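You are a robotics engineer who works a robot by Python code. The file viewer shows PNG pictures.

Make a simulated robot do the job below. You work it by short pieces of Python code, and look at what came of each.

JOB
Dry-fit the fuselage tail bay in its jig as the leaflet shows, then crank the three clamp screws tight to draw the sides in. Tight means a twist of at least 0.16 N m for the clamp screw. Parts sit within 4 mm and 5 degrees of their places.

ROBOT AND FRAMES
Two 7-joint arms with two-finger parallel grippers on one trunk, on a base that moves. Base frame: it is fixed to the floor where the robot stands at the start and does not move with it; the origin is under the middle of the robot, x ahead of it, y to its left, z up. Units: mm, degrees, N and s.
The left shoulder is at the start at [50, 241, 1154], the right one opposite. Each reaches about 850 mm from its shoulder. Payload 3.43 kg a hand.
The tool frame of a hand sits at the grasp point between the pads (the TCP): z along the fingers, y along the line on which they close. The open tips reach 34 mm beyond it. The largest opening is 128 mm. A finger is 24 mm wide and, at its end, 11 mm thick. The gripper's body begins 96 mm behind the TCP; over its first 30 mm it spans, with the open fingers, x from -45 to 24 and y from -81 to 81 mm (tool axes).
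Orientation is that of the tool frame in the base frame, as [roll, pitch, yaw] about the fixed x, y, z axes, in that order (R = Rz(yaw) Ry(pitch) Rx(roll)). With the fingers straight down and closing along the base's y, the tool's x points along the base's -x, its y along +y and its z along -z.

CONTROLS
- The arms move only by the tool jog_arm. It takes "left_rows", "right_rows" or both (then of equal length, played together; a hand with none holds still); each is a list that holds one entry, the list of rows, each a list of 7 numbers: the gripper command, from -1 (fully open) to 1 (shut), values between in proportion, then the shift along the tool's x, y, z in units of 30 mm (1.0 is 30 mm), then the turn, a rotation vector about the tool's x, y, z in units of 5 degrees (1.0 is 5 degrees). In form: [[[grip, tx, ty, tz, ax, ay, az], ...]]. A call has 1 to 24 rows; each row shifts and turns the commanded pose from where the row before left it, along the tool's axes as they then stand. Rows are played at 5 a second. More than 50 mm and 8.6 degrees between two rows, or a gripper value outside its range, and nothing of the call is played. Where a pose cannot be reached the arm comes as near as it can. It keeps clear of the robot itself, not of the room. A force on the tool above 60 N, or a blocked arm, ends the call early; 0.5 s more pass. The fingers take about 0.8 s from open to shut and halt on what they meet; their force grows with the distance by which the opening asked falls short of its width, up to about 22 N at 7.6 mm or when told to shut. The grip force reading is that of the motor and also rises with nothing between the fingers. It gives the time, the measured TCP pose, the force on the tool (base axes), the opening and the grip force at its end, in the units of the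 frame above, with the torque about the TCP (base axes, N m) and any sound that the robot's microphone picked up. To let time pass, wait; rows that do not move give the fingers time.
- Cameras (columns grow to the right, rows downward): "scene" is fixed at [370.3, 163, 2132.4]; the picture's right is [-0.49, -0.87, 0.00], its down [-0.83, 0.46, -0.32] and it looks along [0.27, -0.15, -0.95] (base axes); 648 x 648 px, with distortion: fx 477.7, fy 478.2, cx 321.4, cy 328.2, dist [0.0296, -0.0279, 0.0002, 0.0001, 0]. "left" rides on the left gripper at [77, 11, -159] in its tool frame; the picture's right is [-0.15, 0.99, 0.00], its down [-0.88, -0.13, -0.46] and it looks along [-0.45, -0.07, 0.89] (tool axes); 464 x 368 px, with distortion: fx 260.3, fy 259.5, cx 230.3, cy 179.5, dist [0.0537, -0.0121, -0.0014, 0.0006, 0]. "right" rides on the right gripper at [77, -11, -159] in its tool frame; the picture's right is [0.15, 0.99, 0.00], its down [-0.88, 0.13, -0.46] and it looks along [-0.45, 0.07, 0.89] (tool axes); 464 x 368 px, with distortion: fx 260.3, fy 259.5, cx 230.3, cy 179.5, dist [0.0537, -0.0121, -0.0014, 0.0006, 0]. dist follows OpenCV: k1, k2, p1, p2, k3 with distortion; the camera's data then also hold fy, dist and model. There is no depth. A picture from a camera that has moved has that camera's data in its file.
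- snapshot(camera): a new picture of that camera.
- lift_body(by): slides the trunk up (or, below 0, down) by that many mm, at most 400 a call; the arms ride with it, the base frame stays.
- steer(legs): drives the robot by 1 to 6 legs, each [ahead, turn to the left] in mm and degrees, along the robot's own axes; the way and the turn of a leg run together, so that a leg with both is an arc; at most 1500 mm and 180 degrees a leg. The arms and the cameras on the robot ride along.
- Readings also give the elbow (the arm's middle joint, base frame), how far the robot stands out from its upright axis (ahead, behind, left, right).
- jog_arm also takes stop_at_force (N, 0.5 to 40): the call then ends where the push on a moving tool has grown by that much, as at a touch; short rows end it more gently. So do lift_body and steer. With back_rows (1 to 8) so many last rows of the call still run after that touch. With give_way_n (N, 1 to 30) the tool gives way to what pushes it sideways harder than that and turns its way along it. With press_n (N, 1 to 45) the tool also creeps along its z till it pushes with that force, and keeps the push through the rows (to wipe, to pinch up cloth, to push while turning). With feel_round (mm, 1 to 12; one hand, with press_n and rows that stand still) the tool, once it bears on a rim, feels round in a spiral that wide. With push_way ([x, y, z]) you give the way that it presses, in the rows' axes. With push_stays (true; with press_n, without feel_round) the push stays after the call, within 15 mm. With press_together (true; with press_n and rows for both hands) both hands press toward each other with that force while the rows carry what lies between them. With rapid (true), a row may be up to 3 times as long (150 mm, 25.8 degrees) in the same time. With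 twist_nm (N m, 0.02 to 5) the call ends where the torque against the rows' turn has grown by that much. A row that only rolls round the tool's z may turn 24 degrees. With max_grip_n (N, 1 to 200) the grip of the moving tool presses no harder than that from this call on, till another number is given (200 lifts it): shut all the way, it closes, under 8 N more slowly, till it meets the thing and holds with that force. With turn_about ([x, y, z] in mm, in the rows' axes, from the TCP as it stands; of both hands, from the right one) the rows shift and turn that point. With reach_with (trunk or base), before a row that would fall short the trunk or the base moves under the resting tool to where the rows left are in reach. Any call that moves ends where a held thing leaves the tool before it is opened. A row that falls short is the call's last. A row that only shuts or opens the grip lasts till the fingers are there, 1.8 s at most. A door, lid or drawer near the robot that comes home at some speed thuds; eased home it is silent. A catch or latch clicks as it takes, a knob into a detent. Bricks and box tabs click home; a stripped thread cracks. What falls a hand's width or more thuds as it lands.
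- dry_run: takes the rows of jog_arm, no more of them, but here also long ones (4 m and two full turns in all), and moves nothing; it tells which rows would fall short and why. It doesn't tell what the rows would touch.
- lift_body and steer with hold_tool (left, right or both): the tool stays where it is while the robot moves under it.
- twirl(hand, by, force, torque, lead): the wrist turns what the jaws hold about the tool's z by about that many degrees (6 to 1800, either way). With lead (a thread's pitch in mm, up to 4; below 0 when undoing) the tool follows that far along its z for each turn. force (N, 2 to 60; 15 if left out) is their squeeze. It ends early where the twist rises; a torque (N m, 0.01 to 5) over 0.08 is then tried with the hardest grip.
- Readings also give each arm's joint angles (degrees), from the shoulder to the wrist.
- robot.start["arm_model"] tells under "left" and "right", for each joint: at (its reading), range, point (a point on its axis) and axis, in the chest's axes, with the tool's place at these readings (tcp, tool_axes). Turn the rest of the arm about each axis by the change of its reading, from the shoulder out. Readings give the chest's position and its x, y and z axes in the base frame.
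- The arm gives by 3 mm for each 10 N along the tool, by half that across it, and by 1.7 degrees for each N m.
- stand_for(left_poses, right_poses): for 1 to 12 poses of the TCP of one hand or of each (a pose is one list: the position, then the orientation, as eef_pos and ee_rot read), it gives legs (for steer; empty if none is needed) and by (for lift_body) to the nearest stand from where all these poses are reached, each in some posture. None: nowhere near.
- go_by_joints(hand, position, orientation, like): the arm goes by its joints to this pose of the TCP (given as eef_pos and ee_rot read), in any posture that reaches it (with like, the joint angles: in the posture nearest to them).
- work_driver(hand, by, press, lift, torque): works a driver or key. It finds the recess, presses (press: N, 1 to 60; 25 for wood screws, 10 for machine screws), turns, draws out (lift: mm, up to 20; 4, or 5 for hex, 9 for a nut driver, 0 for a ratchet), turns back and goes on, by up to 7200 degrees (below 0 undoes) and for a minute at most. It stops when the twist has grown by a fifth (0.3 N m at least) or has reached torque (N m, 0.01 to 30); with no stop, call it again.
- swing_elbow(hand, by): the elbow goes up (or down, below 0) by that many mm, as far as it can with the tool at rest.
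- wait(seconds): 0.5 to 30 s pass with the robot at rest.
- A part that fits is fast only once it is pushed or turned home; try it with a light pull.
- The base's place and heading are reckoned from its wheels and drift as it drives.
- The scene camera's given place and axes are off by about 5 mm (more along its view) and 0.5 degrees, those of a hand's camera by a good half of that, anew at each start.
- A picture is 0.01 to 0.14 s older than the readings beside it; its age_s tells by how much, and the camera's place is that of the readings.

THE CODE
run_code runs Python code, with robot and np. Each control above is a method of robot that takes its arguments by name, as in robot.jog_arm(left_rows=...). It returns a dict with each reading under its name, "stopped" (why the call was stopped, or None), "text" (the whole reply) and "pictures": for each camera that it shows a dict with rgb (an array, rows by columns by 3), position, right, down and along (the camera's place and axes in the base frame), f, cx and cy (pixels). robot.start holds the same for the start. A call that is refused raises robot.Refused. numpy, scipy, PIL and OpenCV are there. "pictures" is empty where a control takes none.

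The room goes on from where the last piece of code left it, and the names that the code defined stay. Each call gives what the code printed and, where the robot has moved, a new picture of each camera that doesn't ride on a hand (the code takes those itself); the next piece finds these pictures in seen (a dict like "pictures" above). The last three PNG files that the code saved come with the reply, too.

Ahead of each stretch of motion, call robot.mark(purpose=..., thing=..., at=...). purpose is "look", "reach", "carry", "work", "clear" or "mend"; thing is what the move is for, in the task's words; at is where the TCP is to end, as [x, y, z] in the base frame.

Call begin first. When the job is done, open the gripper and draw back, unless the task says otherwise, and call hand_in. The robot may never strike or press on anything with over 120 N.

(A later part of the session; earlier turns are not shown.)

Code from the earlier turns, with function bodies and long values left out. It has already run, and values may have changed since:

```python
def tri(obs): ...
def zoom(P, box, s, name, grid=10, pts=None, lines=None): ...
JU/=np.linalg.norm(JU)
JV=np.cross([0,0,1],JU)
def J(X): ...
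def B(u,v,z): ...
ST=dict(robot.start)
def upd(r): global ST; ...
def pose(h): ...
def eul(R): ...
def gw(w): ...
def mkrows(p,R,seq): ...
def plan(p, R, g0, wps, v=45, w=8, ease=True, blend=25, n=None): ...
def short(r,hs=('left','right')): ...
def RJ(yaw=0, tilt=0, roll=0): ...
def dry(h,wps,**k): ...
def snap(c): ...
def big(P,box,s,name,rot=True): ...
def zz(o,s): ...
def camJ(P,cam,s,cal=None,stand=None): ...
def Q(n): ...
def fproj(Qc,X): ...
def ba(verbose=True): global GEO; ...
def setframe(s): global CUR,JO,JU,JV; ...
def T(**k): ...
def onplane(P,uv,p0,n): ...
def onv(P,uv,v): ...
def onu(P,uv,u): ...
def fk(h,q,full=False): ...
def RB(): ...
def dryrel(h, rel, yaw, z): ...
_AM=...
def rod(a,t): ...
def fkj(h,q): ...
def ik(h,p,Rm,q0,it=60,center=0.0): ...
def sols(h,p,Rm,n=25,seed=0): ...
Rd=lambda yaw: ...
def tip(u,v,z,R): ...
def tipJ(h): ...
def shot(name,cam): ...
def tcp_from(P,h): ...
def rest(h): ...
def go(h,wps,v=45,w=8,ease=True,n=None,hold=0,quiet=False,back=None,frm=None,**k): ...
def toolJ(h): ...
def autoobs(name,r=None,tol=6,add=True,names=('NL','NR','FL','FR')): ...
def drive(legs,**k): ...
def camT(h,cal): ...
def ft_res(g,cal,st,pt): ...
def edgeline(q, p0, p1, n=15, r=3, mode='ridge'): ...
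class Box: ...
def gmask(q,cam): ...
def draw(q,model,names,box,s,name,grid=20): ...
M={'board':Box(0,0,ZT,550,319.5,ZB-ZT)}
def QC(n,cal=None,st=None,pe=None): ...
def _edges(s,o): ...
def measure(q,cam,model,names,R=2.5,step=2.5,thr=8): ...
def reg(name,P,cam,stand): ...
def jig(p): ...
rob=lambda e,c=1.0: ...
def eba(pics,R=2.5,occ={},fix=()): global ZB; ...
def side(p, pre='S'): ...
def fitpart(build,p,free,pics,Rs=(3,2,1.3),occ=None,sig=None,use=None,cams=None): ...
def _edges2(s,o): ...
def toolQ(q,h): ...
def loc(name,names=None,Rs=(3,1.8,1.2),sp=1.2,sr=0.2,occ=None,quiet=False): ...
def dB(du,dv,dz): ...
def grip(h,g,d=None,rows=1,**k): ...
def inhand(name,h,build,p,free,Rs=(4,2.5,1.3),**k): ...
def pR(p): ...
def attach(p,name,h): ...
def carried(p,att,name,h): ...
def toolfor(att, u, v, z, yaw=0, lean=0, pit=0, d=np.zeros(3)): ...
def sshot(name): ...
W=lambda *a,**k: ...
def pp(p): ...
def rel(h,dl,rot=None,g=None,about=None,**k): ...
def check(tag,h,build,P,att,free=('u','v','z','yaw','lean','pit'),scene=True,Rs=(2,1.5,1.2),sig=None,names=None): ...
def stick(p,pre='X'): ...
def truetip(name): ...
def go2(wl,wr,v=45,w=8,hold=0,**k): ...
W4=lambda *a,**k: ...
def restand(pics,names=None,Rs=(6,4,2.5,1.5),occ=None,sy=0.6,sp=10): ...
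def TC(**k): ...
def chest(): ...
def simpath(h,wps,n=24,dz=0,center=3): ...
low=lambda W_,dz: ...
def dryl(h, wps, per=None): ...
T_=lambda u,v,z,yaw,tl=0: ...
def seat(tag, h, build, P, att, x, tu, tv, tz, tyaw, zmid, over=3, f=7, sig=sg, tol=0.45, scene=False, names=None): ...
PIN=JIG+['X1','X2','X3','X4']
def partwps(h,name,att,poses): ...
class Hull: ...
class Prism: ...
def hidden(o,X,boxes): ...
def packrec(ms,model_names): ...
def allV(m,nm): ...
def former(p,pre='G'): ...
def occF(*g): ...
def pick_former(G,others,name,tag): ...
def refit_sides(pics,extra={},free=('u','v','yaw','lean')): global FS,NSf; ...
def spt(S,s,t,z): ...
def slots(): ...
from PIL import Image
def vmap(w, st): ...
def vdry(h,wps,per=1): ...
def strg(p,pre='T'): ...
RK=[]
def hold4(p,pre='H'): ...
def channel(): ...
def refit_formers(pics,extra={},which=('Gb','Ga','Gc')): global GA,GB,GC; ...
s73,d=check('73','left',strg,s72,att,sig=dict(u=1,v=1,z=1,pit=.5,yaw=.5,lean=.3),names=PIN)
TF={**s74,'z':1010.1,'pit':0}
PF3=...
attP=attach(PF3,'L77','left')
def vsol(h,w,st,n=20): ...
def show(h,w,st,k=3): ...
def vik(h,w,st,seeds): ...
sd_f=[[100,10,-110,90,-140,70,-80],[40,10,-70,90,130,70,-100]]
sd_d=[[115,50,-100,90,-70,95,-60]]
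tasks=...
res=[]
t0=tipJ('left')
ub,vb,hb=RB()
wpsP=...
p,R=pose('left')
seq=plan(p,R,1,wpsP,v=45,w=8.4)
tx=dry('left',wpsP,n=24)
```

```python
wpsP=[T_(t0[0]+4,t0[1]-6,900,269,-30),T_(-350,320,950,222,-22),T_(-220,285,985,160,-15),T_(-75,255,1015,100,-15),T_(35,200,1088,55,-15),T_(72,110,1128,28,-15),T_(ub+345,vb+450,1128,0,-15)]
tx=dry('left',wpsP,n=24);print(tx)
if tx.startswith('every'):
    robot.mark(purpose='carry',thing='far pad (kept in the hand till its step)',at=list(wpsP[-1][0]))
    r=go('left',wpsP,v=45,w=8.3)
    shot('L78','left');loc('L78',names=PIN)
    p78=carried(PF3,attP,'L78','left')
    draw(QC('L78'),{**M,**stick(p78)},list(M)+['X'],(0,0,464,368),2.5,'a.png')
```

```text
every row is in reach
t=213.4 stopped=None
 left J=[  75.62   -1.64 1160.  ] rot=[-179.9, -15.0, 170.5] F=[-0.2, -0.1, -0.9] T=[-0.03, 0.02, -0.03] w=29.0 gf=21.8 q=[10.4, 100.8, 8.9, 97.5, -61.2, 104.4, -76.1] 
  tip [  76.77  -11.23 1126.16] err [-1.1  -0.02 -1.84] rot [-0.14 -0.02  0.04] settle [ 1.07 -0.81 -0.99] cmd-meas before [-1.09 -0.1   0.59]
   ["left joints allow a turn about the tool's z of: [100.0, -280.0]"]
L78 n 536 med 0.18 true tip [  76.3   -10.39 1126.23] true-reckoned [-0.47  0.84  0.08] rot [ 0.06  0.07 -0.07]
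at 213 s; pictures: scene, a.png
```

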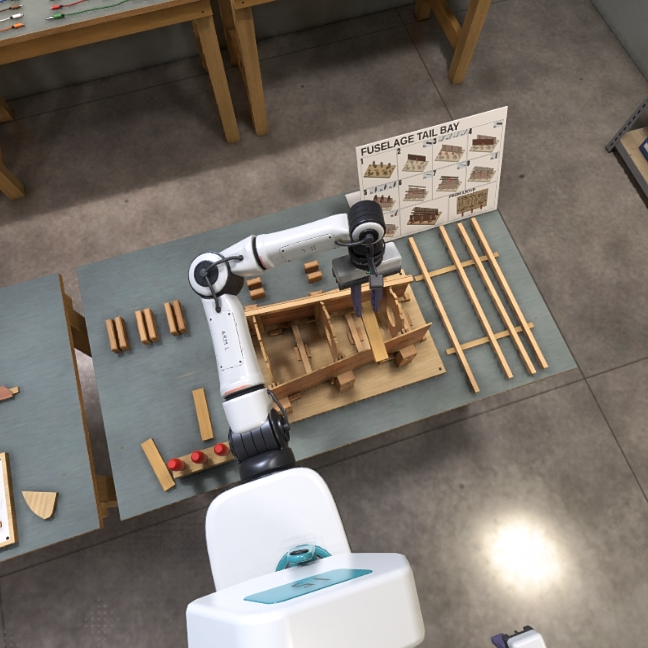

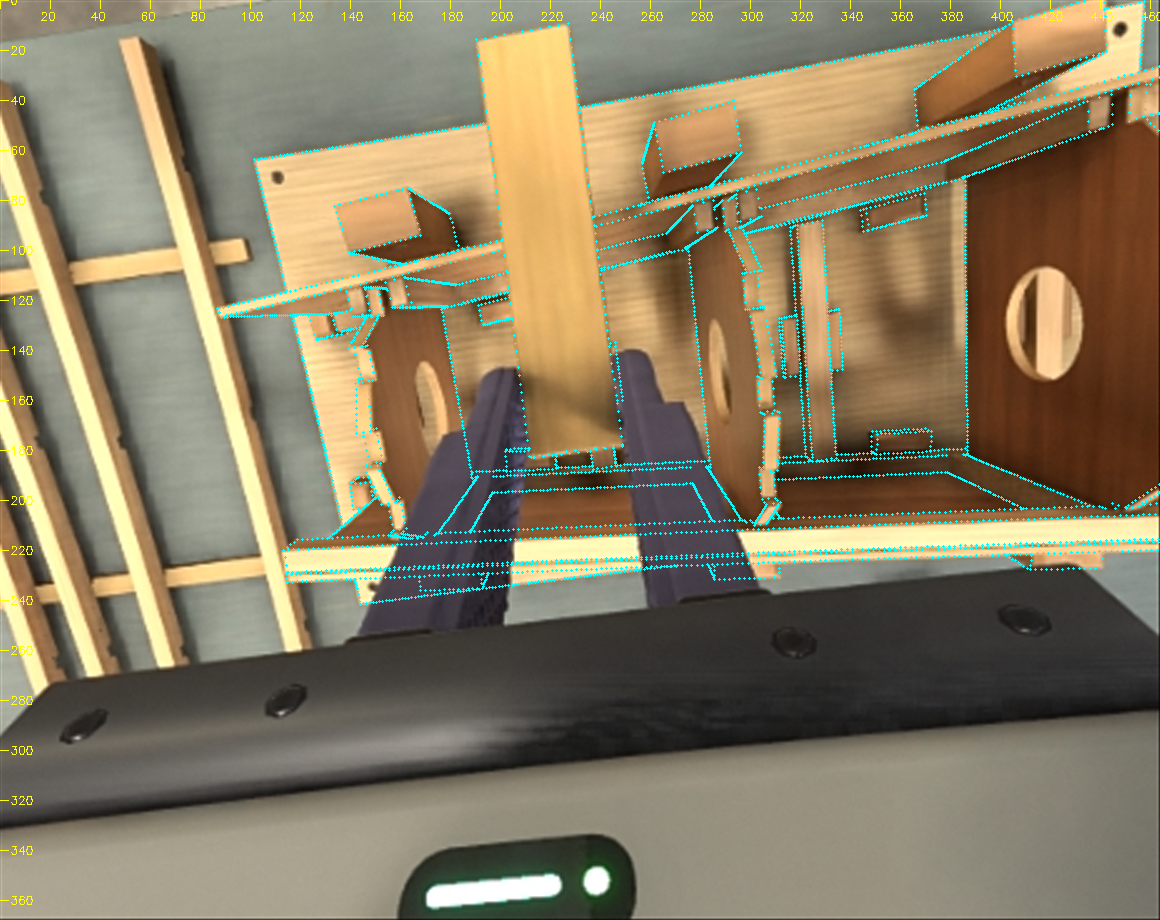

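```python
sshot('S78')
ex=stick(p78)
loc('L78',names=PIN,occ={**M,**ex})
refit_formers(['L78','S78'],ex)
t_=fitpart(strg,TF,['u','v','z','yaw','pit'],['L78','S78','L74'],occ={k:v for k,v in {**M,**ex}.items() if k!='TF'},Rs=(2,1.5,1.1),sig=dict(u=2,v=1,z=4,pit=1,yaw=.3))
for i in range(4):
    RK[i]=fitpart(strg,{**RK[i],'L':480,'nd':4,'h':15,'w':12.4},['u','v','z','yaw'],['S0','S56','S59','S78','L63b','L64','L66','L53','L78'],occ={**M,**ex},Rs=(2,1.3,1.0))
m={}
for i,p in enumerate(RK): m.update(strg(p,'T%d'%i))
draw(QC('L78'),{**M,**m},list(m)+['TF','Gc'],(0,0,200,280),4,'a.png')
print(channel())
```

```text
L78 n 533 med 0.18 true tip [  76.31  -10.39 1126.24] true-reckoned [-0.47  0.85  0.08] rot [ 0.06  0.07 -0.07]
{'L78': (62, 0.14), 'S78': (43, 0.33)}
u=-170.99(0.21) v=8.44(0.42) yaw=89.77(0.18) lean=0.06(0.15)
Gb shoulders [-170.48  100.74 1014.2 ] [-171.22  -83.86 1014.2 ]
{'L78': (103, 0.15), 'S78': (30, 0.35)}
u=-1.18(0.34) v=9.93(0.49) yaw=90.13(0.17) lean=-0.18(0.13)
Ga shoulders [  -1.73   87.18 1014.2 ] [  -1.39  -67.32 1014.2 ]
{'L78': (72, 0.14), 'S78': (26, 0.1)}
u=170.86(0.40) v=9.67(0.36) yaw=89.82(0.24) lean=-0.39(0.15)
Gc shoulders [ 170.23   71.92 1014.2 ] [ 169.84  -52.58 1014.2 ]
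{'L78': (154, 0.16), 'S78': (144, 0.15), 'L74': (81, 0.23)}
u=0.67(0.94) v=88.11(0.12) z=1011.09(0.45) yaw=-4.90(0.11) pit=0.29(0.31)
{'S0': (154, 0.13), 'S56': (160, 0.13), 'S59': (161, 0.13), 'S78': (153, 0.13), 'L63b': (174, 0.12), 'L64': (182, 0.13), 'L66': (182, 0.13), 'L53': (160, 0.12), 'L78': (186, 0.12)}
u=330.25(0.19) v=5.29(0.56) z=867.40(0.39) yaw=89.96(0.02)
{'S0': (171, 0.13), 'S56': (177, 0.13), 'S59': (176, 0.13), 'S78': (176, 0.13), 'L63b': (182, 0.13), 'L64': (189, 0.12), 'L66': (148, 0.13), 'L53': (96, 0.25), 'L78': (176, 0.12)}
u=429.57(0.22) v=12.24(0.85) z=868.56(0.33) yaw=89.96(0.03)
{'S0': (173, 0.12), 'S56': (179, 0.12), 'S59': (179, 0.12), 'S78': (179, 0.07), 'L63b': (184, 0.13), 'L64': (181, 0.13), 'L66': (93, 0.13), 'L53': (52, 0.25), 'L78': (98, 0.25)}
u=488.25(0.25) v=4.70(0.68) z=868.98(0.35) yaw=90.99(0.03)
{'S0': (174, 0.01), 'S56': (175, 0.01), 'S59': (176, 0.05), 'S78': (176, 0.01), 'L63b': (176, 0.13), 'L64': (149, 0.12), 'L66': (58, 0.12), 'L53': (19, 0.38), 'L78': (43, 0.37)}
u=528.69(0.29) v=7.85(0.82) z=869.59(0.41) yaw=89.98(0.04)
{'far': array([[-170.5 ,   94.44,  110.14,  102.29,   15.71, 1014.2 ],
       [  -1.71,   80.88,   95.48,   88.18,   14.59, 1014.2 ],
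       [ 170.21,   65.62,   80.53,   73.08,   14.92, 1014.2 ]]), 'near': array([[-171.2 ,  -77.56,  -90.96,  -84.26,   13.4 , 1014.2 ],
       [  -1.4 ,  -61.02,  -76.36,  -68.69,   15.34, 1014.2 ],
       [ 169.86,  -46.28,  -61.64,  -53.96,   15.36, 1014.2 ]])}
at 213 s; pictures: a.png
```

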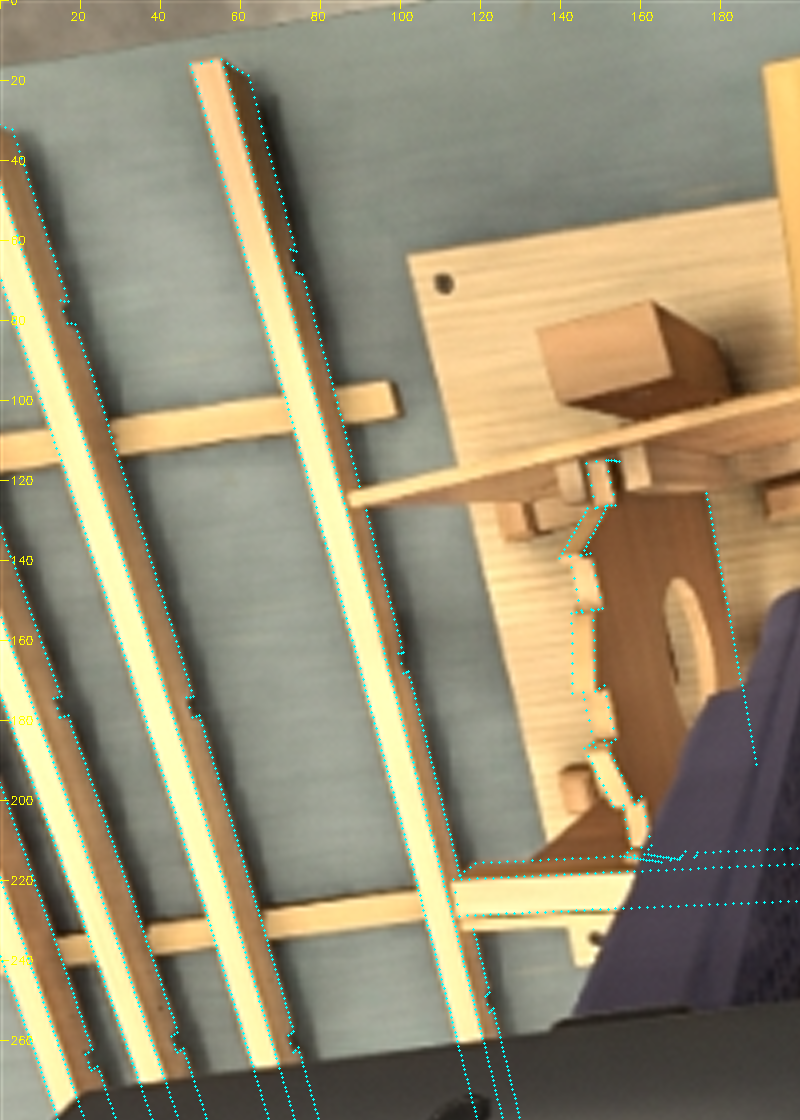

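```python
for st in [(40,-472,90,0),(0,-472,90,0)]:
    a=[T_(330,-40,1000,0),T_(330,-35,873,0),T_(330,-40,1080,0),T_(180,-60,1090,50),T_(40,-65,1085,95),T_(40,-65,1026,95),T_(40,-65,1085,95),T_(250,-50,1080,50),
       T_(430,-28,950,0),T_(430,-28,873,0),T_(400,-40,1080,10),T_(40,51,1090,87.5),T_(40,51,1045,87.5),T_(40,51,1090,87.5),T_(300,0,1080,40),T_(529,-32,950,0),T_(529,-32,873,0),T_(500,-40,1080,5),T_(250,0,1100,50),T_(40,10,1100,90),T_(40,10,1058,90)]
    print(st,vdry('right',[vmap(w,st) for w in a]))
print(ST['stands out'])
```

```text
(40, -472, 90, 0) right hand would fall short: row 5, 6, 7, 8, 12, 13, 14, 15, 19, 20, 21 (row 5: joint 6, 7 at its end (1 is at the shoulder); short by 68.0 mm and 22.0 degrees; another posture of the arm reaches the last pose; with reach_with the robot looks for a place from which the rows are in reach)
(0, -472, 90, 0) right hand would fall short: row 5, 6, 7, 8, 12, 13, 14, 15, 16, 17, 18, 19, 20, 21 (row 5: joint 6, 7 at its end (1 is at the shoulder); short by 80.0 mm and 26.0 degrees; another posture of the arm reaches the last pose; with reach_with the robot looks for a place from which the rows are in reach)
[408.0, 280.0, 603.0, 544.0]
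at 213 s; pictures: scene
```

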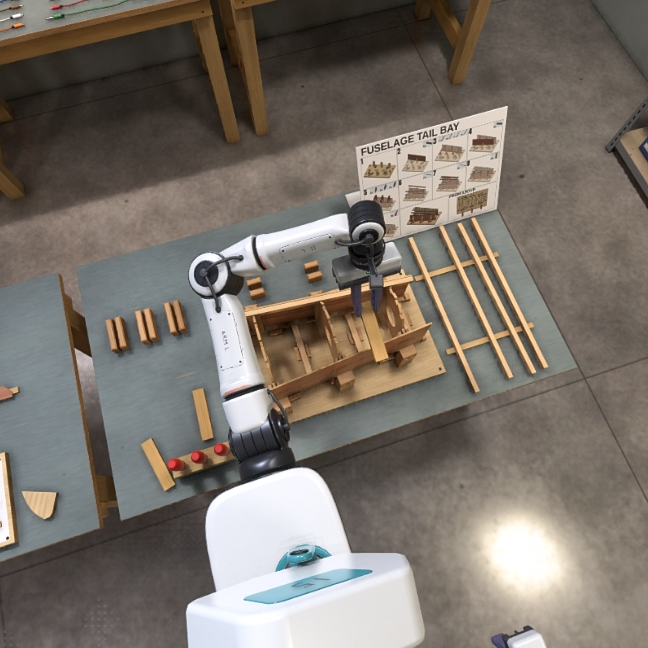

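```python
for st in [(40,-472,90,0),(20,-472,90,0)]:
    a=[T_(330,45,1000,0),T_(330,45,873,0),T_(330,30,1080,0),T_(180,-40,1090,-45),T_(40,-65,1085,-85),T_(40,-65,1026,-85),T_(40,-65,1085,-85),T_(250,0,1080,-40),
       T_(430,52,950,0),T_(430,52,873,0),T_(400,30,1080,-10),T_(40,51,1090,-92.5),T_(40,51,1045,-92.5),T_(40,51,1090,-92.5),T_(300,30,1080,-40),T_(529,48,950,0),T_(529,48,873,0),T_(500,30,1080,-5),T_(250,10,1100,-50),T_(40,10,1100,-90),T_(40,10,1058,-90)]
    print(st,vdry('right',[vmap(w,st) for w in a]))
```

```text
(40, -472, 90, 0) right hand would fall short: row 16, 17 (row 16: joint 7 at its end (1 is at the shoulder); short by 5.0 mm and 1.0 degrees; another posture of the arm reaches the last pose; with reach_with the robot looks for a place from which the rows are in reach)
(20, -472, 90, 0) right hand would fall short: row 16, 17, 18 (row 16: joint 7 at its end (1 is at the shoulder); short by 17.0 mm and 3.0 degrees; another posture of the arm reaches the last pose; with reach_with the robot looks for a place from which the rows are in reach)
at 213 s; pictures: scene
```

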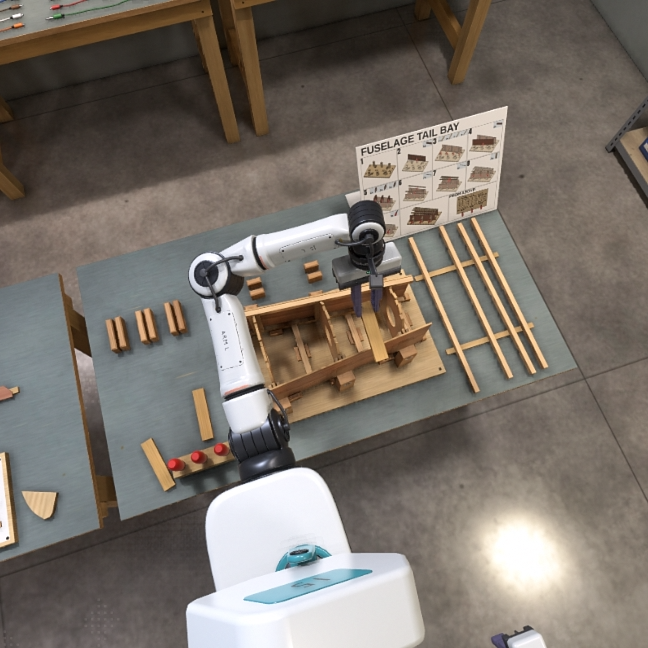

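```python
st=(80,-472,90,0)
tx=vdry('right',[vmap(w,st) for w in a]);print(tx)
if tx.startswith('every'):
    robot.mark(purpose='reach',thing='near longeron',at=list(B(330,45,908)))
    r=drive([[348,-3.6],[0,93.8]])
    shot('L79','left');shot('R79','right');sshot('S79')
    autoobs('L79',tol=25);autoobs('R79',tol=25);autoobs('S79',tol=25)
    draw(QC('R79'),M,list(M),(0,0,464,368),2.5,'a.png');draw(QC('L79'),M,list(M),(0,0,464,368),2.5,'b.png')
```

```text
every row is in reach
t=219.6 stopped=None
 left J=[-391.71 -122.2  1160.7 ] rot=[-179.9, -14.5, -99.6] F=[-0.3, 0.5, -0.6] T=[0.04, -0.01, 0.0] w=29.0 gf=22.1 q=[10.7, 100.7, 8.7, 97.7, -61.5, 104.4, -75.9]
 right J=[ 296.08 -121.08 1183.5 ] rot=[180.0, 0.1, 170.2] F=[-0.5, 0.2, -0.9] T=[0.04, 0.01, -0.01] w=26.2 gf=0.0 q=[121.8, 55.2, -89.5, 116.6, -61.3, 105.0, -115.0]
base [  59.  -470.6   89.4] [205.3, -14.2, 1230.0]
L79 [('NL', 0.88, array([-6.41,  3.78])), ('FL', 0.95, array([-4.45,  3.53]))]
R79 [('NR', 0.93, array([-7.47,  1.25])), ('FR', 0.91, array([-4.93,  0.82]))]
S79 [('NL', 0.93, array([-0.14, -0.06])), ('NR', 0.9, array([-0.25, -0.02])), ('FL', 0.92, array([0.18, 0.13])), ('FR', 0.9, array([-0.01, -0.18]))]
at 220 s; pictures: scene, a.png, b.png
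```

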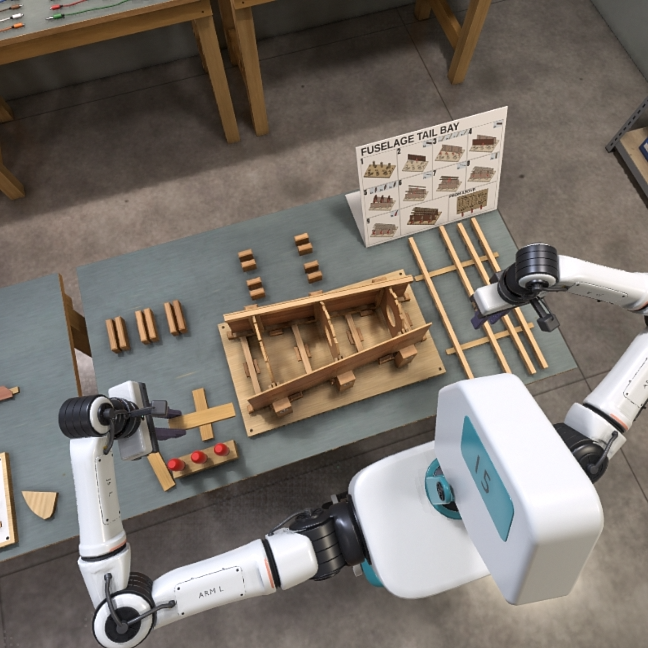

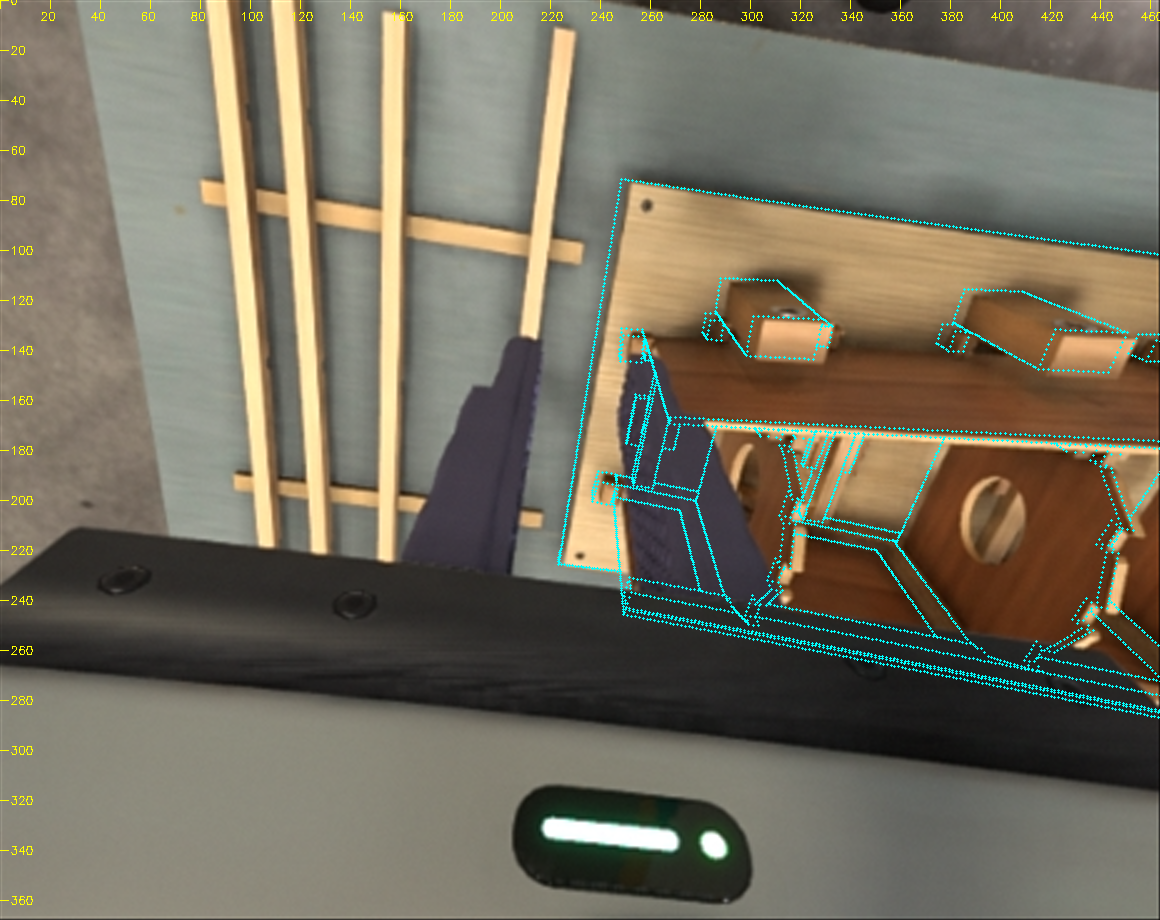

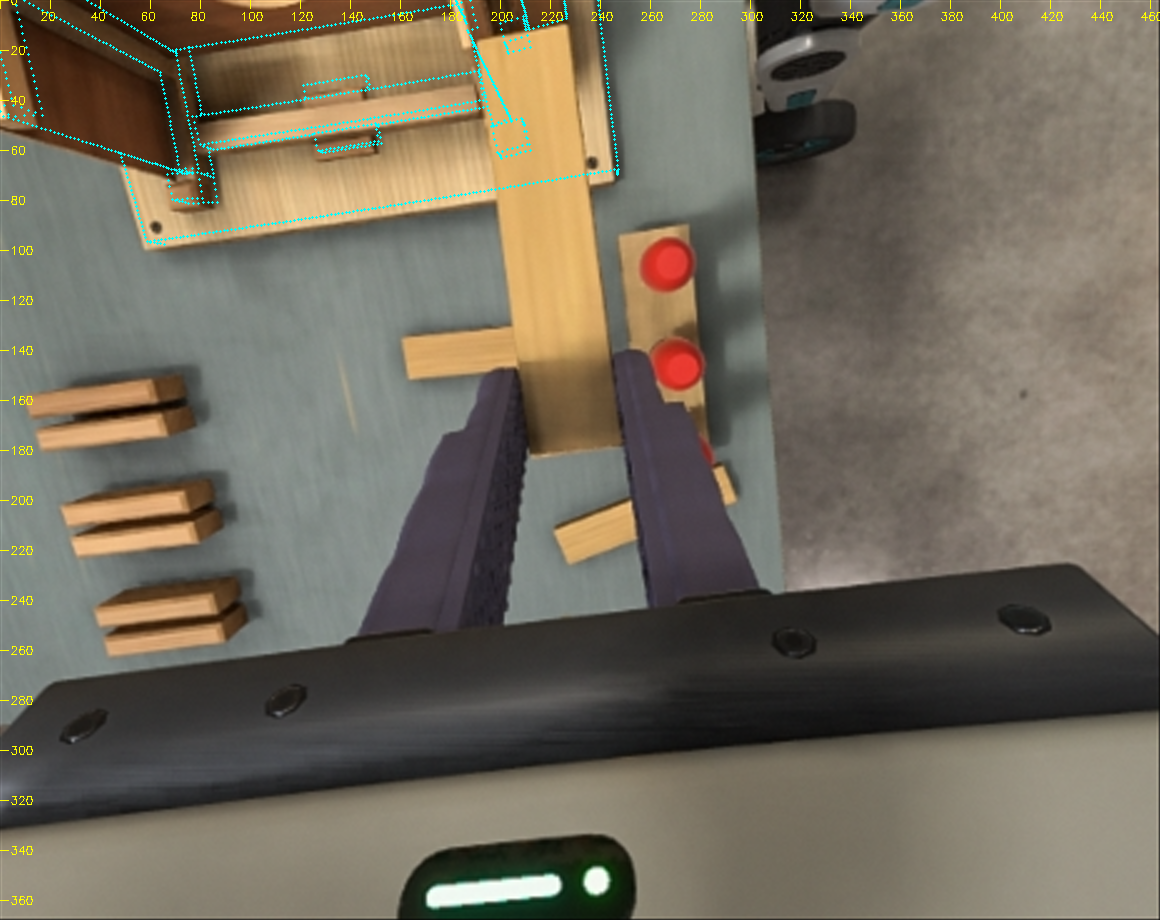

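```python
restand(['L79','R79'])
autoobs('L79');autoobs('R79')
restand(['L79','R79'],Rs=(2.5,1.5,1.2))
RKm=lambda ex=():{k:v for i,p in enumerate(RK) if i not in ex for k,v in strg(p,'T%d'%i).items()}
loc('R79',names=PIN,occ={**M,**RKm()})
for i in range(4):
    fitpart(strg,RK[i],['u','v','z','yaw'],['R79'],occ=M,Rs=(2,1.3,1.0),sig=dict(z=1))
gp=spt(RK[0],42,0,15);print(gp)
wps=[T_(gp[0],gp[1]-6,935,0)+(gw(30),)]
tx=dry('right',wps,n=12);print(tx)
if tx.startswith('every'):
    go('right',wps,v=45)
    shot('R80','right');autoobs('R80');loc('R80',names=PIN,occ={**M,**RKm()})
    draw(QC('R80'),{**M,**RKm()},list(M)+list(RKm()),(0,0,464,368),2.5,'a.png')
```

```text
restand [ 8.43 -2.14  0.31] base [  67.4 -472.7   89.7]
L79 [('NL', 0.88, array([ 0.25, -0.15])), ('FL', 0.95, array([ 0.61, -0.39]))]
R79 [('NR', 0.93, array([-0.81,  0.16])), ('FR', 0.91, array([ 0.14, -0.25]))]
restand [ 0.03 -0.    0.  ] base [  67.4 -472.7   89.7]
R79 n 277 med 0.08 true tip [ 303.41 -120.91 1148.54] true-reckoned [0.21 0.03 0.3 ] rot [ 0.   -0.08  0.11]
{'R79': (91, 0.12)}
u=330.49(0.45) v=4.93(0.69) z=867.34(1.00) yaw=89.97(0.16)
{'R79': (127, 0.12)}
u=430.03(0.30) v=12.75(0.68) z=868.55(0.99) yaw=89.93(0.07)
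{'R79': (175, 0.12)}
u=488.65(0.41) v=4.70(5.00) z=869.00(0.99) yaw=90.96(0.07)
{'R79': (171, 0.12)}
u=529.11(0.48) v=7.85(5.00) z=869.62(0.99) yaw=89.92(0.07)
[330.28  47.29 882.4 ]
every row is in reach
t=221.4 stopped=None
 right J=[329.67  41.85 970.5 ] rot=[179.9, -0.1, 170.4] F=[0.6, 0.9, 0.4] T=[0.0, -0.02, 0.03] w=29.9 gf=0.0 q=[96.0, 44.7, -102.9, 88.4, -85.4, 81.5, -137.5] 
  tip [331.39  42.55 935.99] err [1.06 1.31 0.99] rot [-0.07  0.09  0.01] settle [ 1.67  0.74 -0.51] cmd-meas before None
   ["right joints allow a turn about the tool's z of: [310.0, -30.0]"]
R80 []
R80 n 256 med 0.32 true tip [331.61  42.49 935.03] true-reckoned [ 0.22 -0.06 -0.96] rot [-0.01 -0.05 -0.06]
at 221 s; pictures: scene, a.png
```

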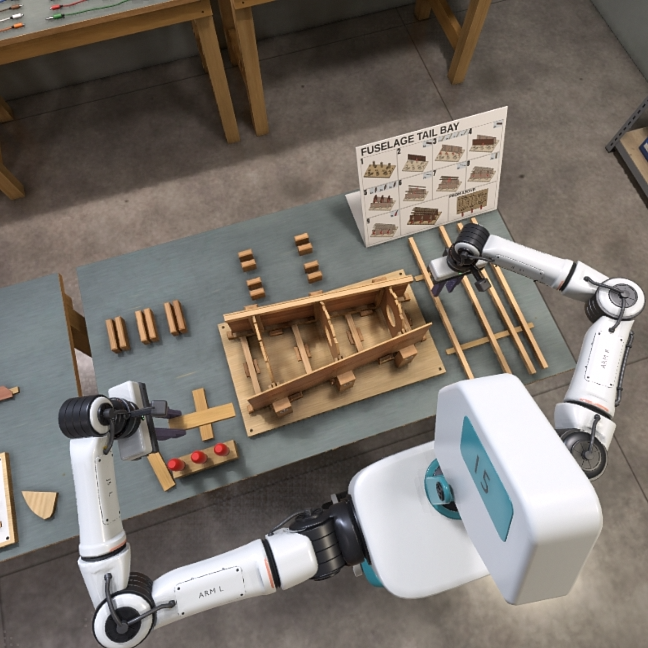

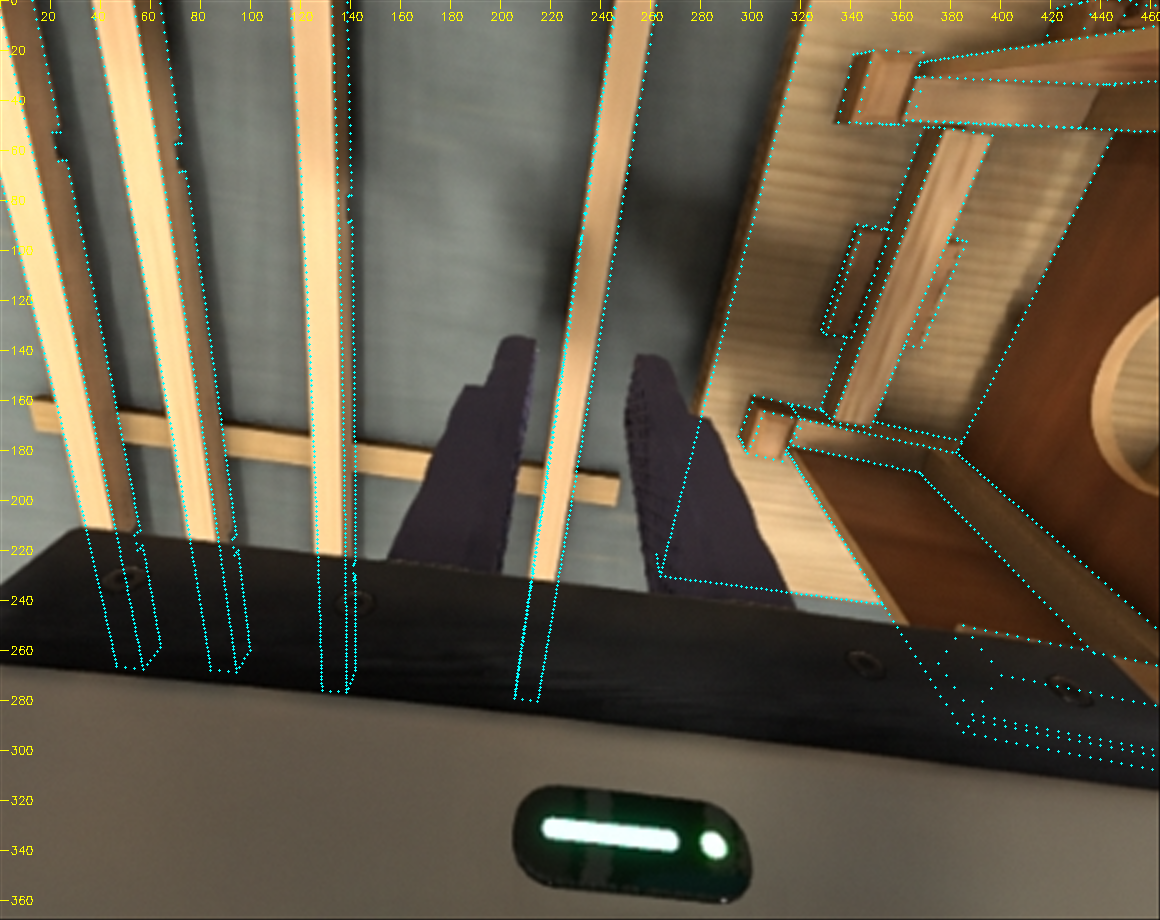

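```python
T0=fitpart(strg,{**RK[0],'z':867.8},['u','yaw'],['R80','R79'],occ=M,Rs=(2,1.3,1.0))
gp=spt(T0,42,0,15)
e=np.array([gp[0],gp[1],gp[2]-7.0])-truetip('R80');print(e)
rel('right',[(e[0],e[1],e[2]*.5),(e[0],e[1],e[2]+18)],g=gw(26),v=16,quiet=True)
rel('right',[(0,0,-18)],v=5,ease=False,stop_at_force=5)
shot('R81','right');loc('R81',names=PIN,occ={**M,**RKm()})
print(gp-truetip('R81'))
draw(QC('R81'),{**M,**RKm()},list(M)+list(RKm()),(0,0,464,368),2.5,'a.png')
```

```text
{'R80': (133, 0.25), 'R79': (91, 0.13)}
u=330.95(0.08) yaw=89.78(0.04)
[ -0.5    4.79 -59.23]
t=223.8 stopped=None
 right J=[327.98  46.33 908.9 ] rot=[179.9, -0.1, 170.4] F=[-0.2, -0.6, 0.2] T=[-0.03, 0.01, 0.01] w=26.3 gf=0.1 q=[89.5, 42.5, -104.4, 85.0, -89.0, 75.2, -138.0] 
  tip [329.09  46.75 874.76] err [-1.94 -1.09 -2.37] rot [-0.02  0.12 -0.04] settle [ 1.12  0.48 -0.14] cmd-meas before [-0.19 -0.52 -0.36]
   ["right joints allow a turn about the tool's z of: [310.0, -30.0]"]
R81 n 249 med 0.30 true tip [328.61  47.28 872.92] true-reckoned [-0.47  0.53 -1.83] rot [ 0.04 -0.05 -0.09]
[2.5  0.   9.88]
at 224 s; pictures: scene, a.png
```

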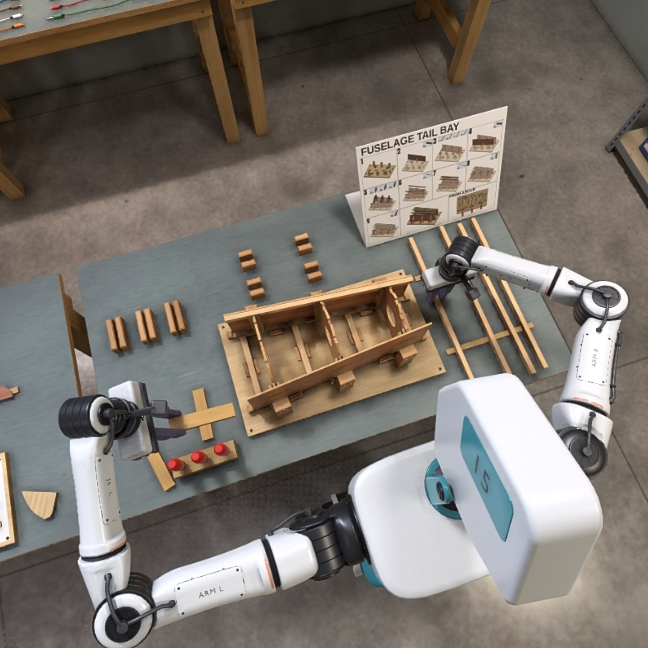

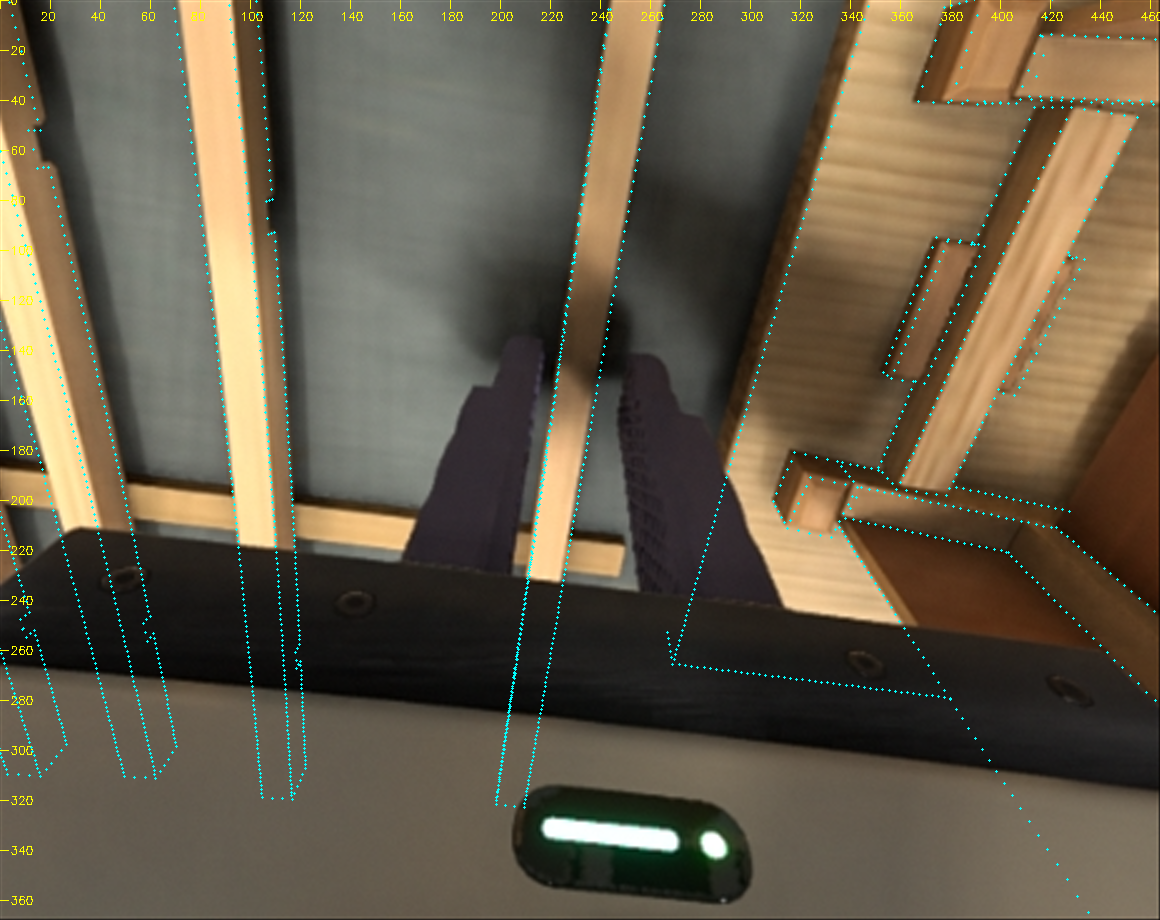

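```python
grip('right',1.0,d=(2.3,0,1.8))
shot('R82','right');loc('R82',names=PIN+['T1','T2'],occ={**M,**RKm()})
T0b=fitpart(strg,T0,['u','yaw'],['R82'],occ=M,Rs=(2.5,1.5,1.1),sig=dict(u=1.5,yaw=.4))
att=attach(T0b,'R82','right');print(att);d=np.zeros(3)
wps=[W(330,5,900,89.8),W(335,0,1000,89.8),W(325,-10,1078,82),W(160,-50,1082,45),W(30,-75,1078,10),W(-0.6,-70.5,1062,5),W(-0.6,-69.3,1036,5.05)]
print(dry('right',wps,n=24))
p,R=pose('right')
for pp_,RR,_ in plan(p,R,1,wps,v=40,w=8)[::2]:
    tR=np.array([JU,JV,[0,0,1]])@RR.as_matrix();c=J(pp_)+tR@att[0];ax=tR@att[1]@[240,0,0]
    print(c.round(),(c+ax).round(),(c-ax).round())
```

```text
t=224.3 stopped=None
 right J=[329.73  45.62 912.1 ] rot=[179.9, 0.0, 170.4] F=[1.0, -0.2, 0.5] T=[-0.01, -0.03, 0.0] w=11.3 gf=21.7 q=[89.7, 42.9, -104.4, 85.3, -89.0, 75.4, -138.1] tip [329.67  45.62 878.1 ]
R82 n 444 med 0.34 true tip [330.65  46.91 875.82] true-reckoned [-0.95  0.83 -1.24] rot [-0.02 -0.42  0.14]
{'R82': (68, 0.35)}
u=330.43(0.10) yaw=89.75(0.12)
(array([41.61,  0.36, 42.1 ]), array([[-1.  , -0.01,  0.  ],
       [-0.01,  1.  , -0.01],
       [-0.  , -0.01, -1.  ]]))
every row is in reach
[330.   5. 892.] [331. 245. 892.] [ 329. -235.  892.]
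[334.   1. 970.] [334. 241. 970.] [ 333. -239.  970.]
[ 329.   -6. 1048.] [ 350.  233. 1048.] [ 308. -245. 1048.]
[ 281.  -22. 1079.] [ 354.  207. 1079.] [ 208. -251. 1079.]
[ 211.  -39. 1081.] [ 343.  161. 1081.] [  78. -239. 1081.]
[ 144.  -53. 1082.] [ 325.  104. 1082.] [ -38. -210. 1082.]
[  84.  -65. 1080.] [ 302.   37. 1080.] [-133. -167. 1080.]
[  27.  -75. 1077.] [ 264.  -35. 1077.] [-209. -114. 1077.]
[  -1.  -69. 1036.] [ 238.  -48. 1036.] [-240.  -90. 1036.]
at 224 s; pictures: scene
```

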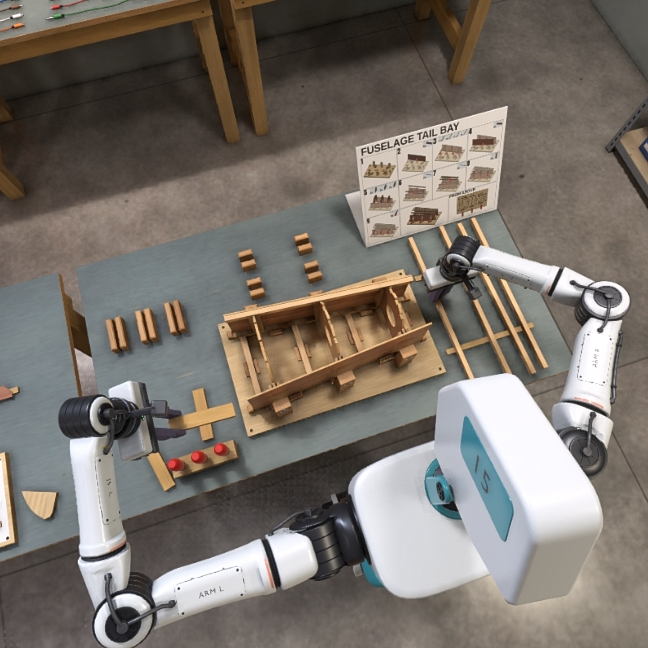

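```python
robot.mark(purpose='carry',thing='near longeron',at=list(W(-0.6,-69,1018.5,5.05)[0]))
wps=[W(331,4,900,89.8),W(336,0,1000,89.8),W(325,-10,1078,82),W(160,-50,1082,45),W(30,-75,1078,10),W(-0.6,-71,1060,5),W(-0.6,-69.3,1036,5.05)]
r=go('right',wps,v=34,w=7)
sgt=dict(u=1,v=1,z=1,pit=.5,yaw=.5,lean=.3)
s83,d=check('83','right',strg,T0b,att,sig=sgt,names=PIN)
draw(QC('R83'),{**M,**strg(s83)},list(M)+['T'],(0,0,464,368),2.5,'a.png')
draw(QC('S83'),{**M,**strg(s83)},['T','Np','Ga','Gb','Gc'],(230,300,450,420),6,'b.png')
```

```text
t=228.8 stopped=None
 right J=[  41.23  -68.49 1078.7 ] rot=[-179.8, -0.2, 85.7] F=[0.8, 0.7, -0.8] T=[-0.02, 0.04, 0.01] w=10.8 gf=21.9 q=[113.3, 7.3, -101.4, 91.5, -66.5, 81.6, -15.5] 
  tip [  40.63  -68.78 1044.59] err [-0.05 -3.16  0.57] rot [ 0.29 -0.16 -0.03] settle [-0.38 -0.06 -0.11] cmd-meas before [-0.53  1.77  0.06]
   ["right joints allow a turn about the tool's z of: [220.0, -160.0]"]
R83 n 407 med 0.21 true tip [  41.3   -67.49 1044.04] true-reckoned [ 0.67  1.29 -0.54] rot [-0.01 -0.04  0.09]
carried u=-0.20 v=-71.14 z=1036.22 yaw=5.11 lean=0.12 pit=0.26
{'R83': (50, 0.31), 'S83': (152, 0.12)}
u=-0.21(0.89) v=-71.12(0.14) z=1034.84(0.73) yaw=5.44(0.11) lean=0.34(0.28) pit=0.05(0.43)
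at 229 s; pictures: scene, a.png, b.png
```

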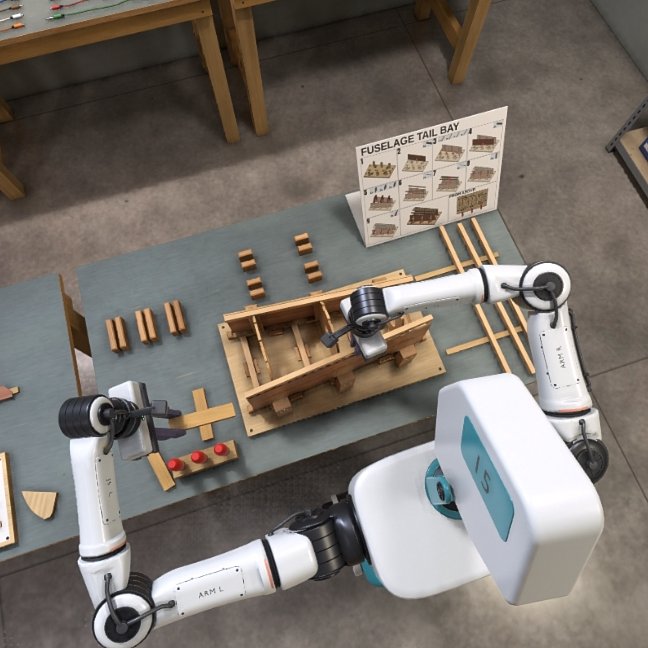

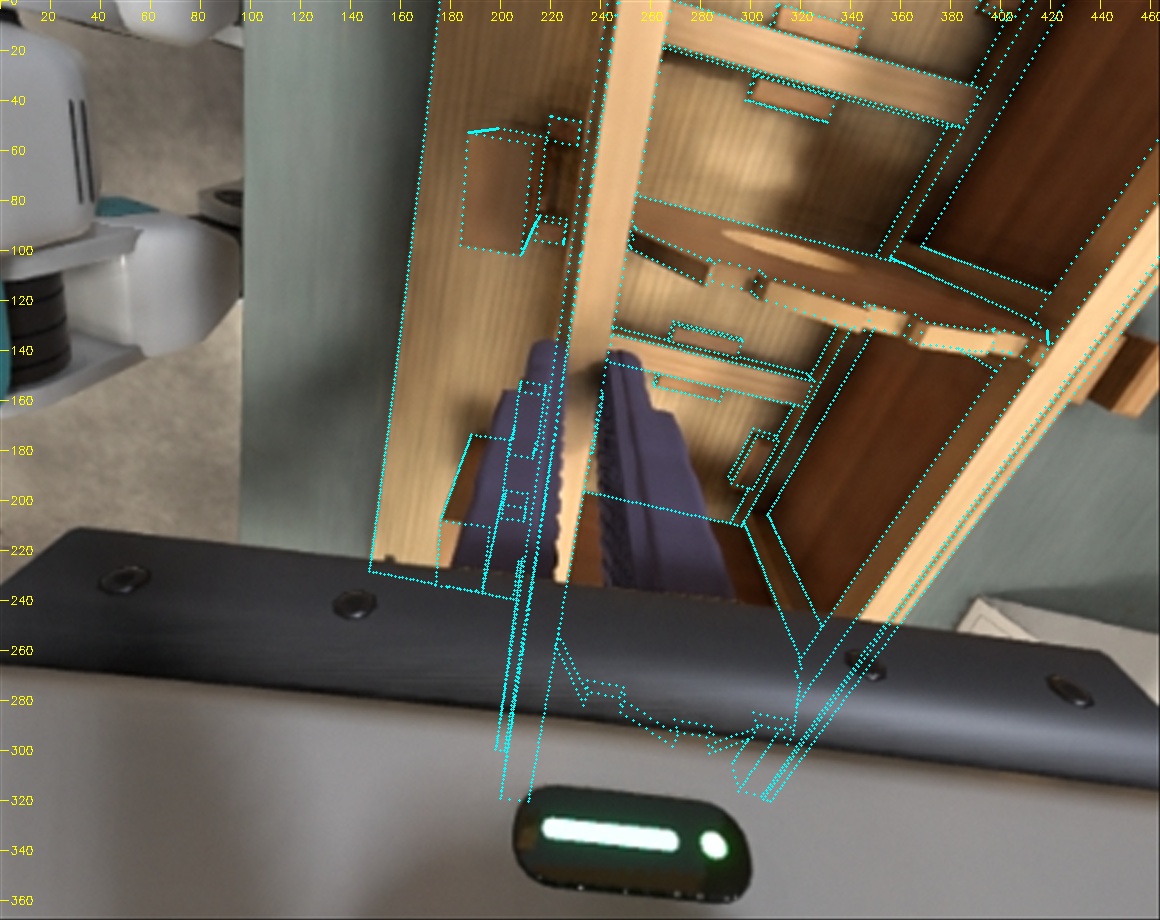

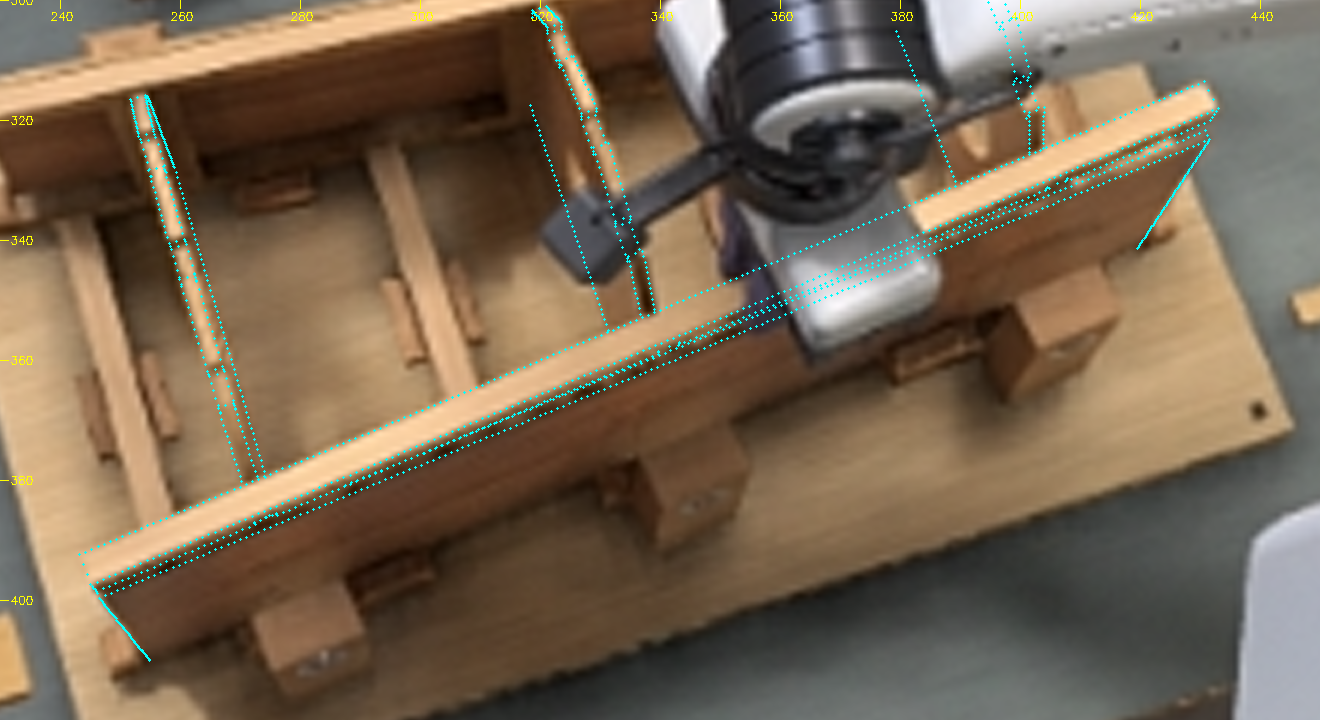

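```python
print(QC('S83')['position'])
def ends(n,p,s=14,extra=[]):
    out=[]
    for e in(-240,240):
        c=fproj(QC(n),spt(p,e,0,10))[0];bx=(int(c[0])-14,int(c[1])-12,int(c[0])+14,int(c[1])+12)
        out+=[draw(QC(n),{**M,**strg(p)},['T']+extra,bx,s,None,grid=0),zoom(QC(n),bx,s,'tmp.jpg',grid=0)]
    return np.hstack(out)
Image.fromarray(np.vstack([ends('S83',s83,extra=['Np']),ends('S73',s73),ends('S79',TF,extra=['Fp'])])).save('a.png')
```

```text
[-137.86 -341.68 2126.83]
at 229 s; pictures: a.png
```

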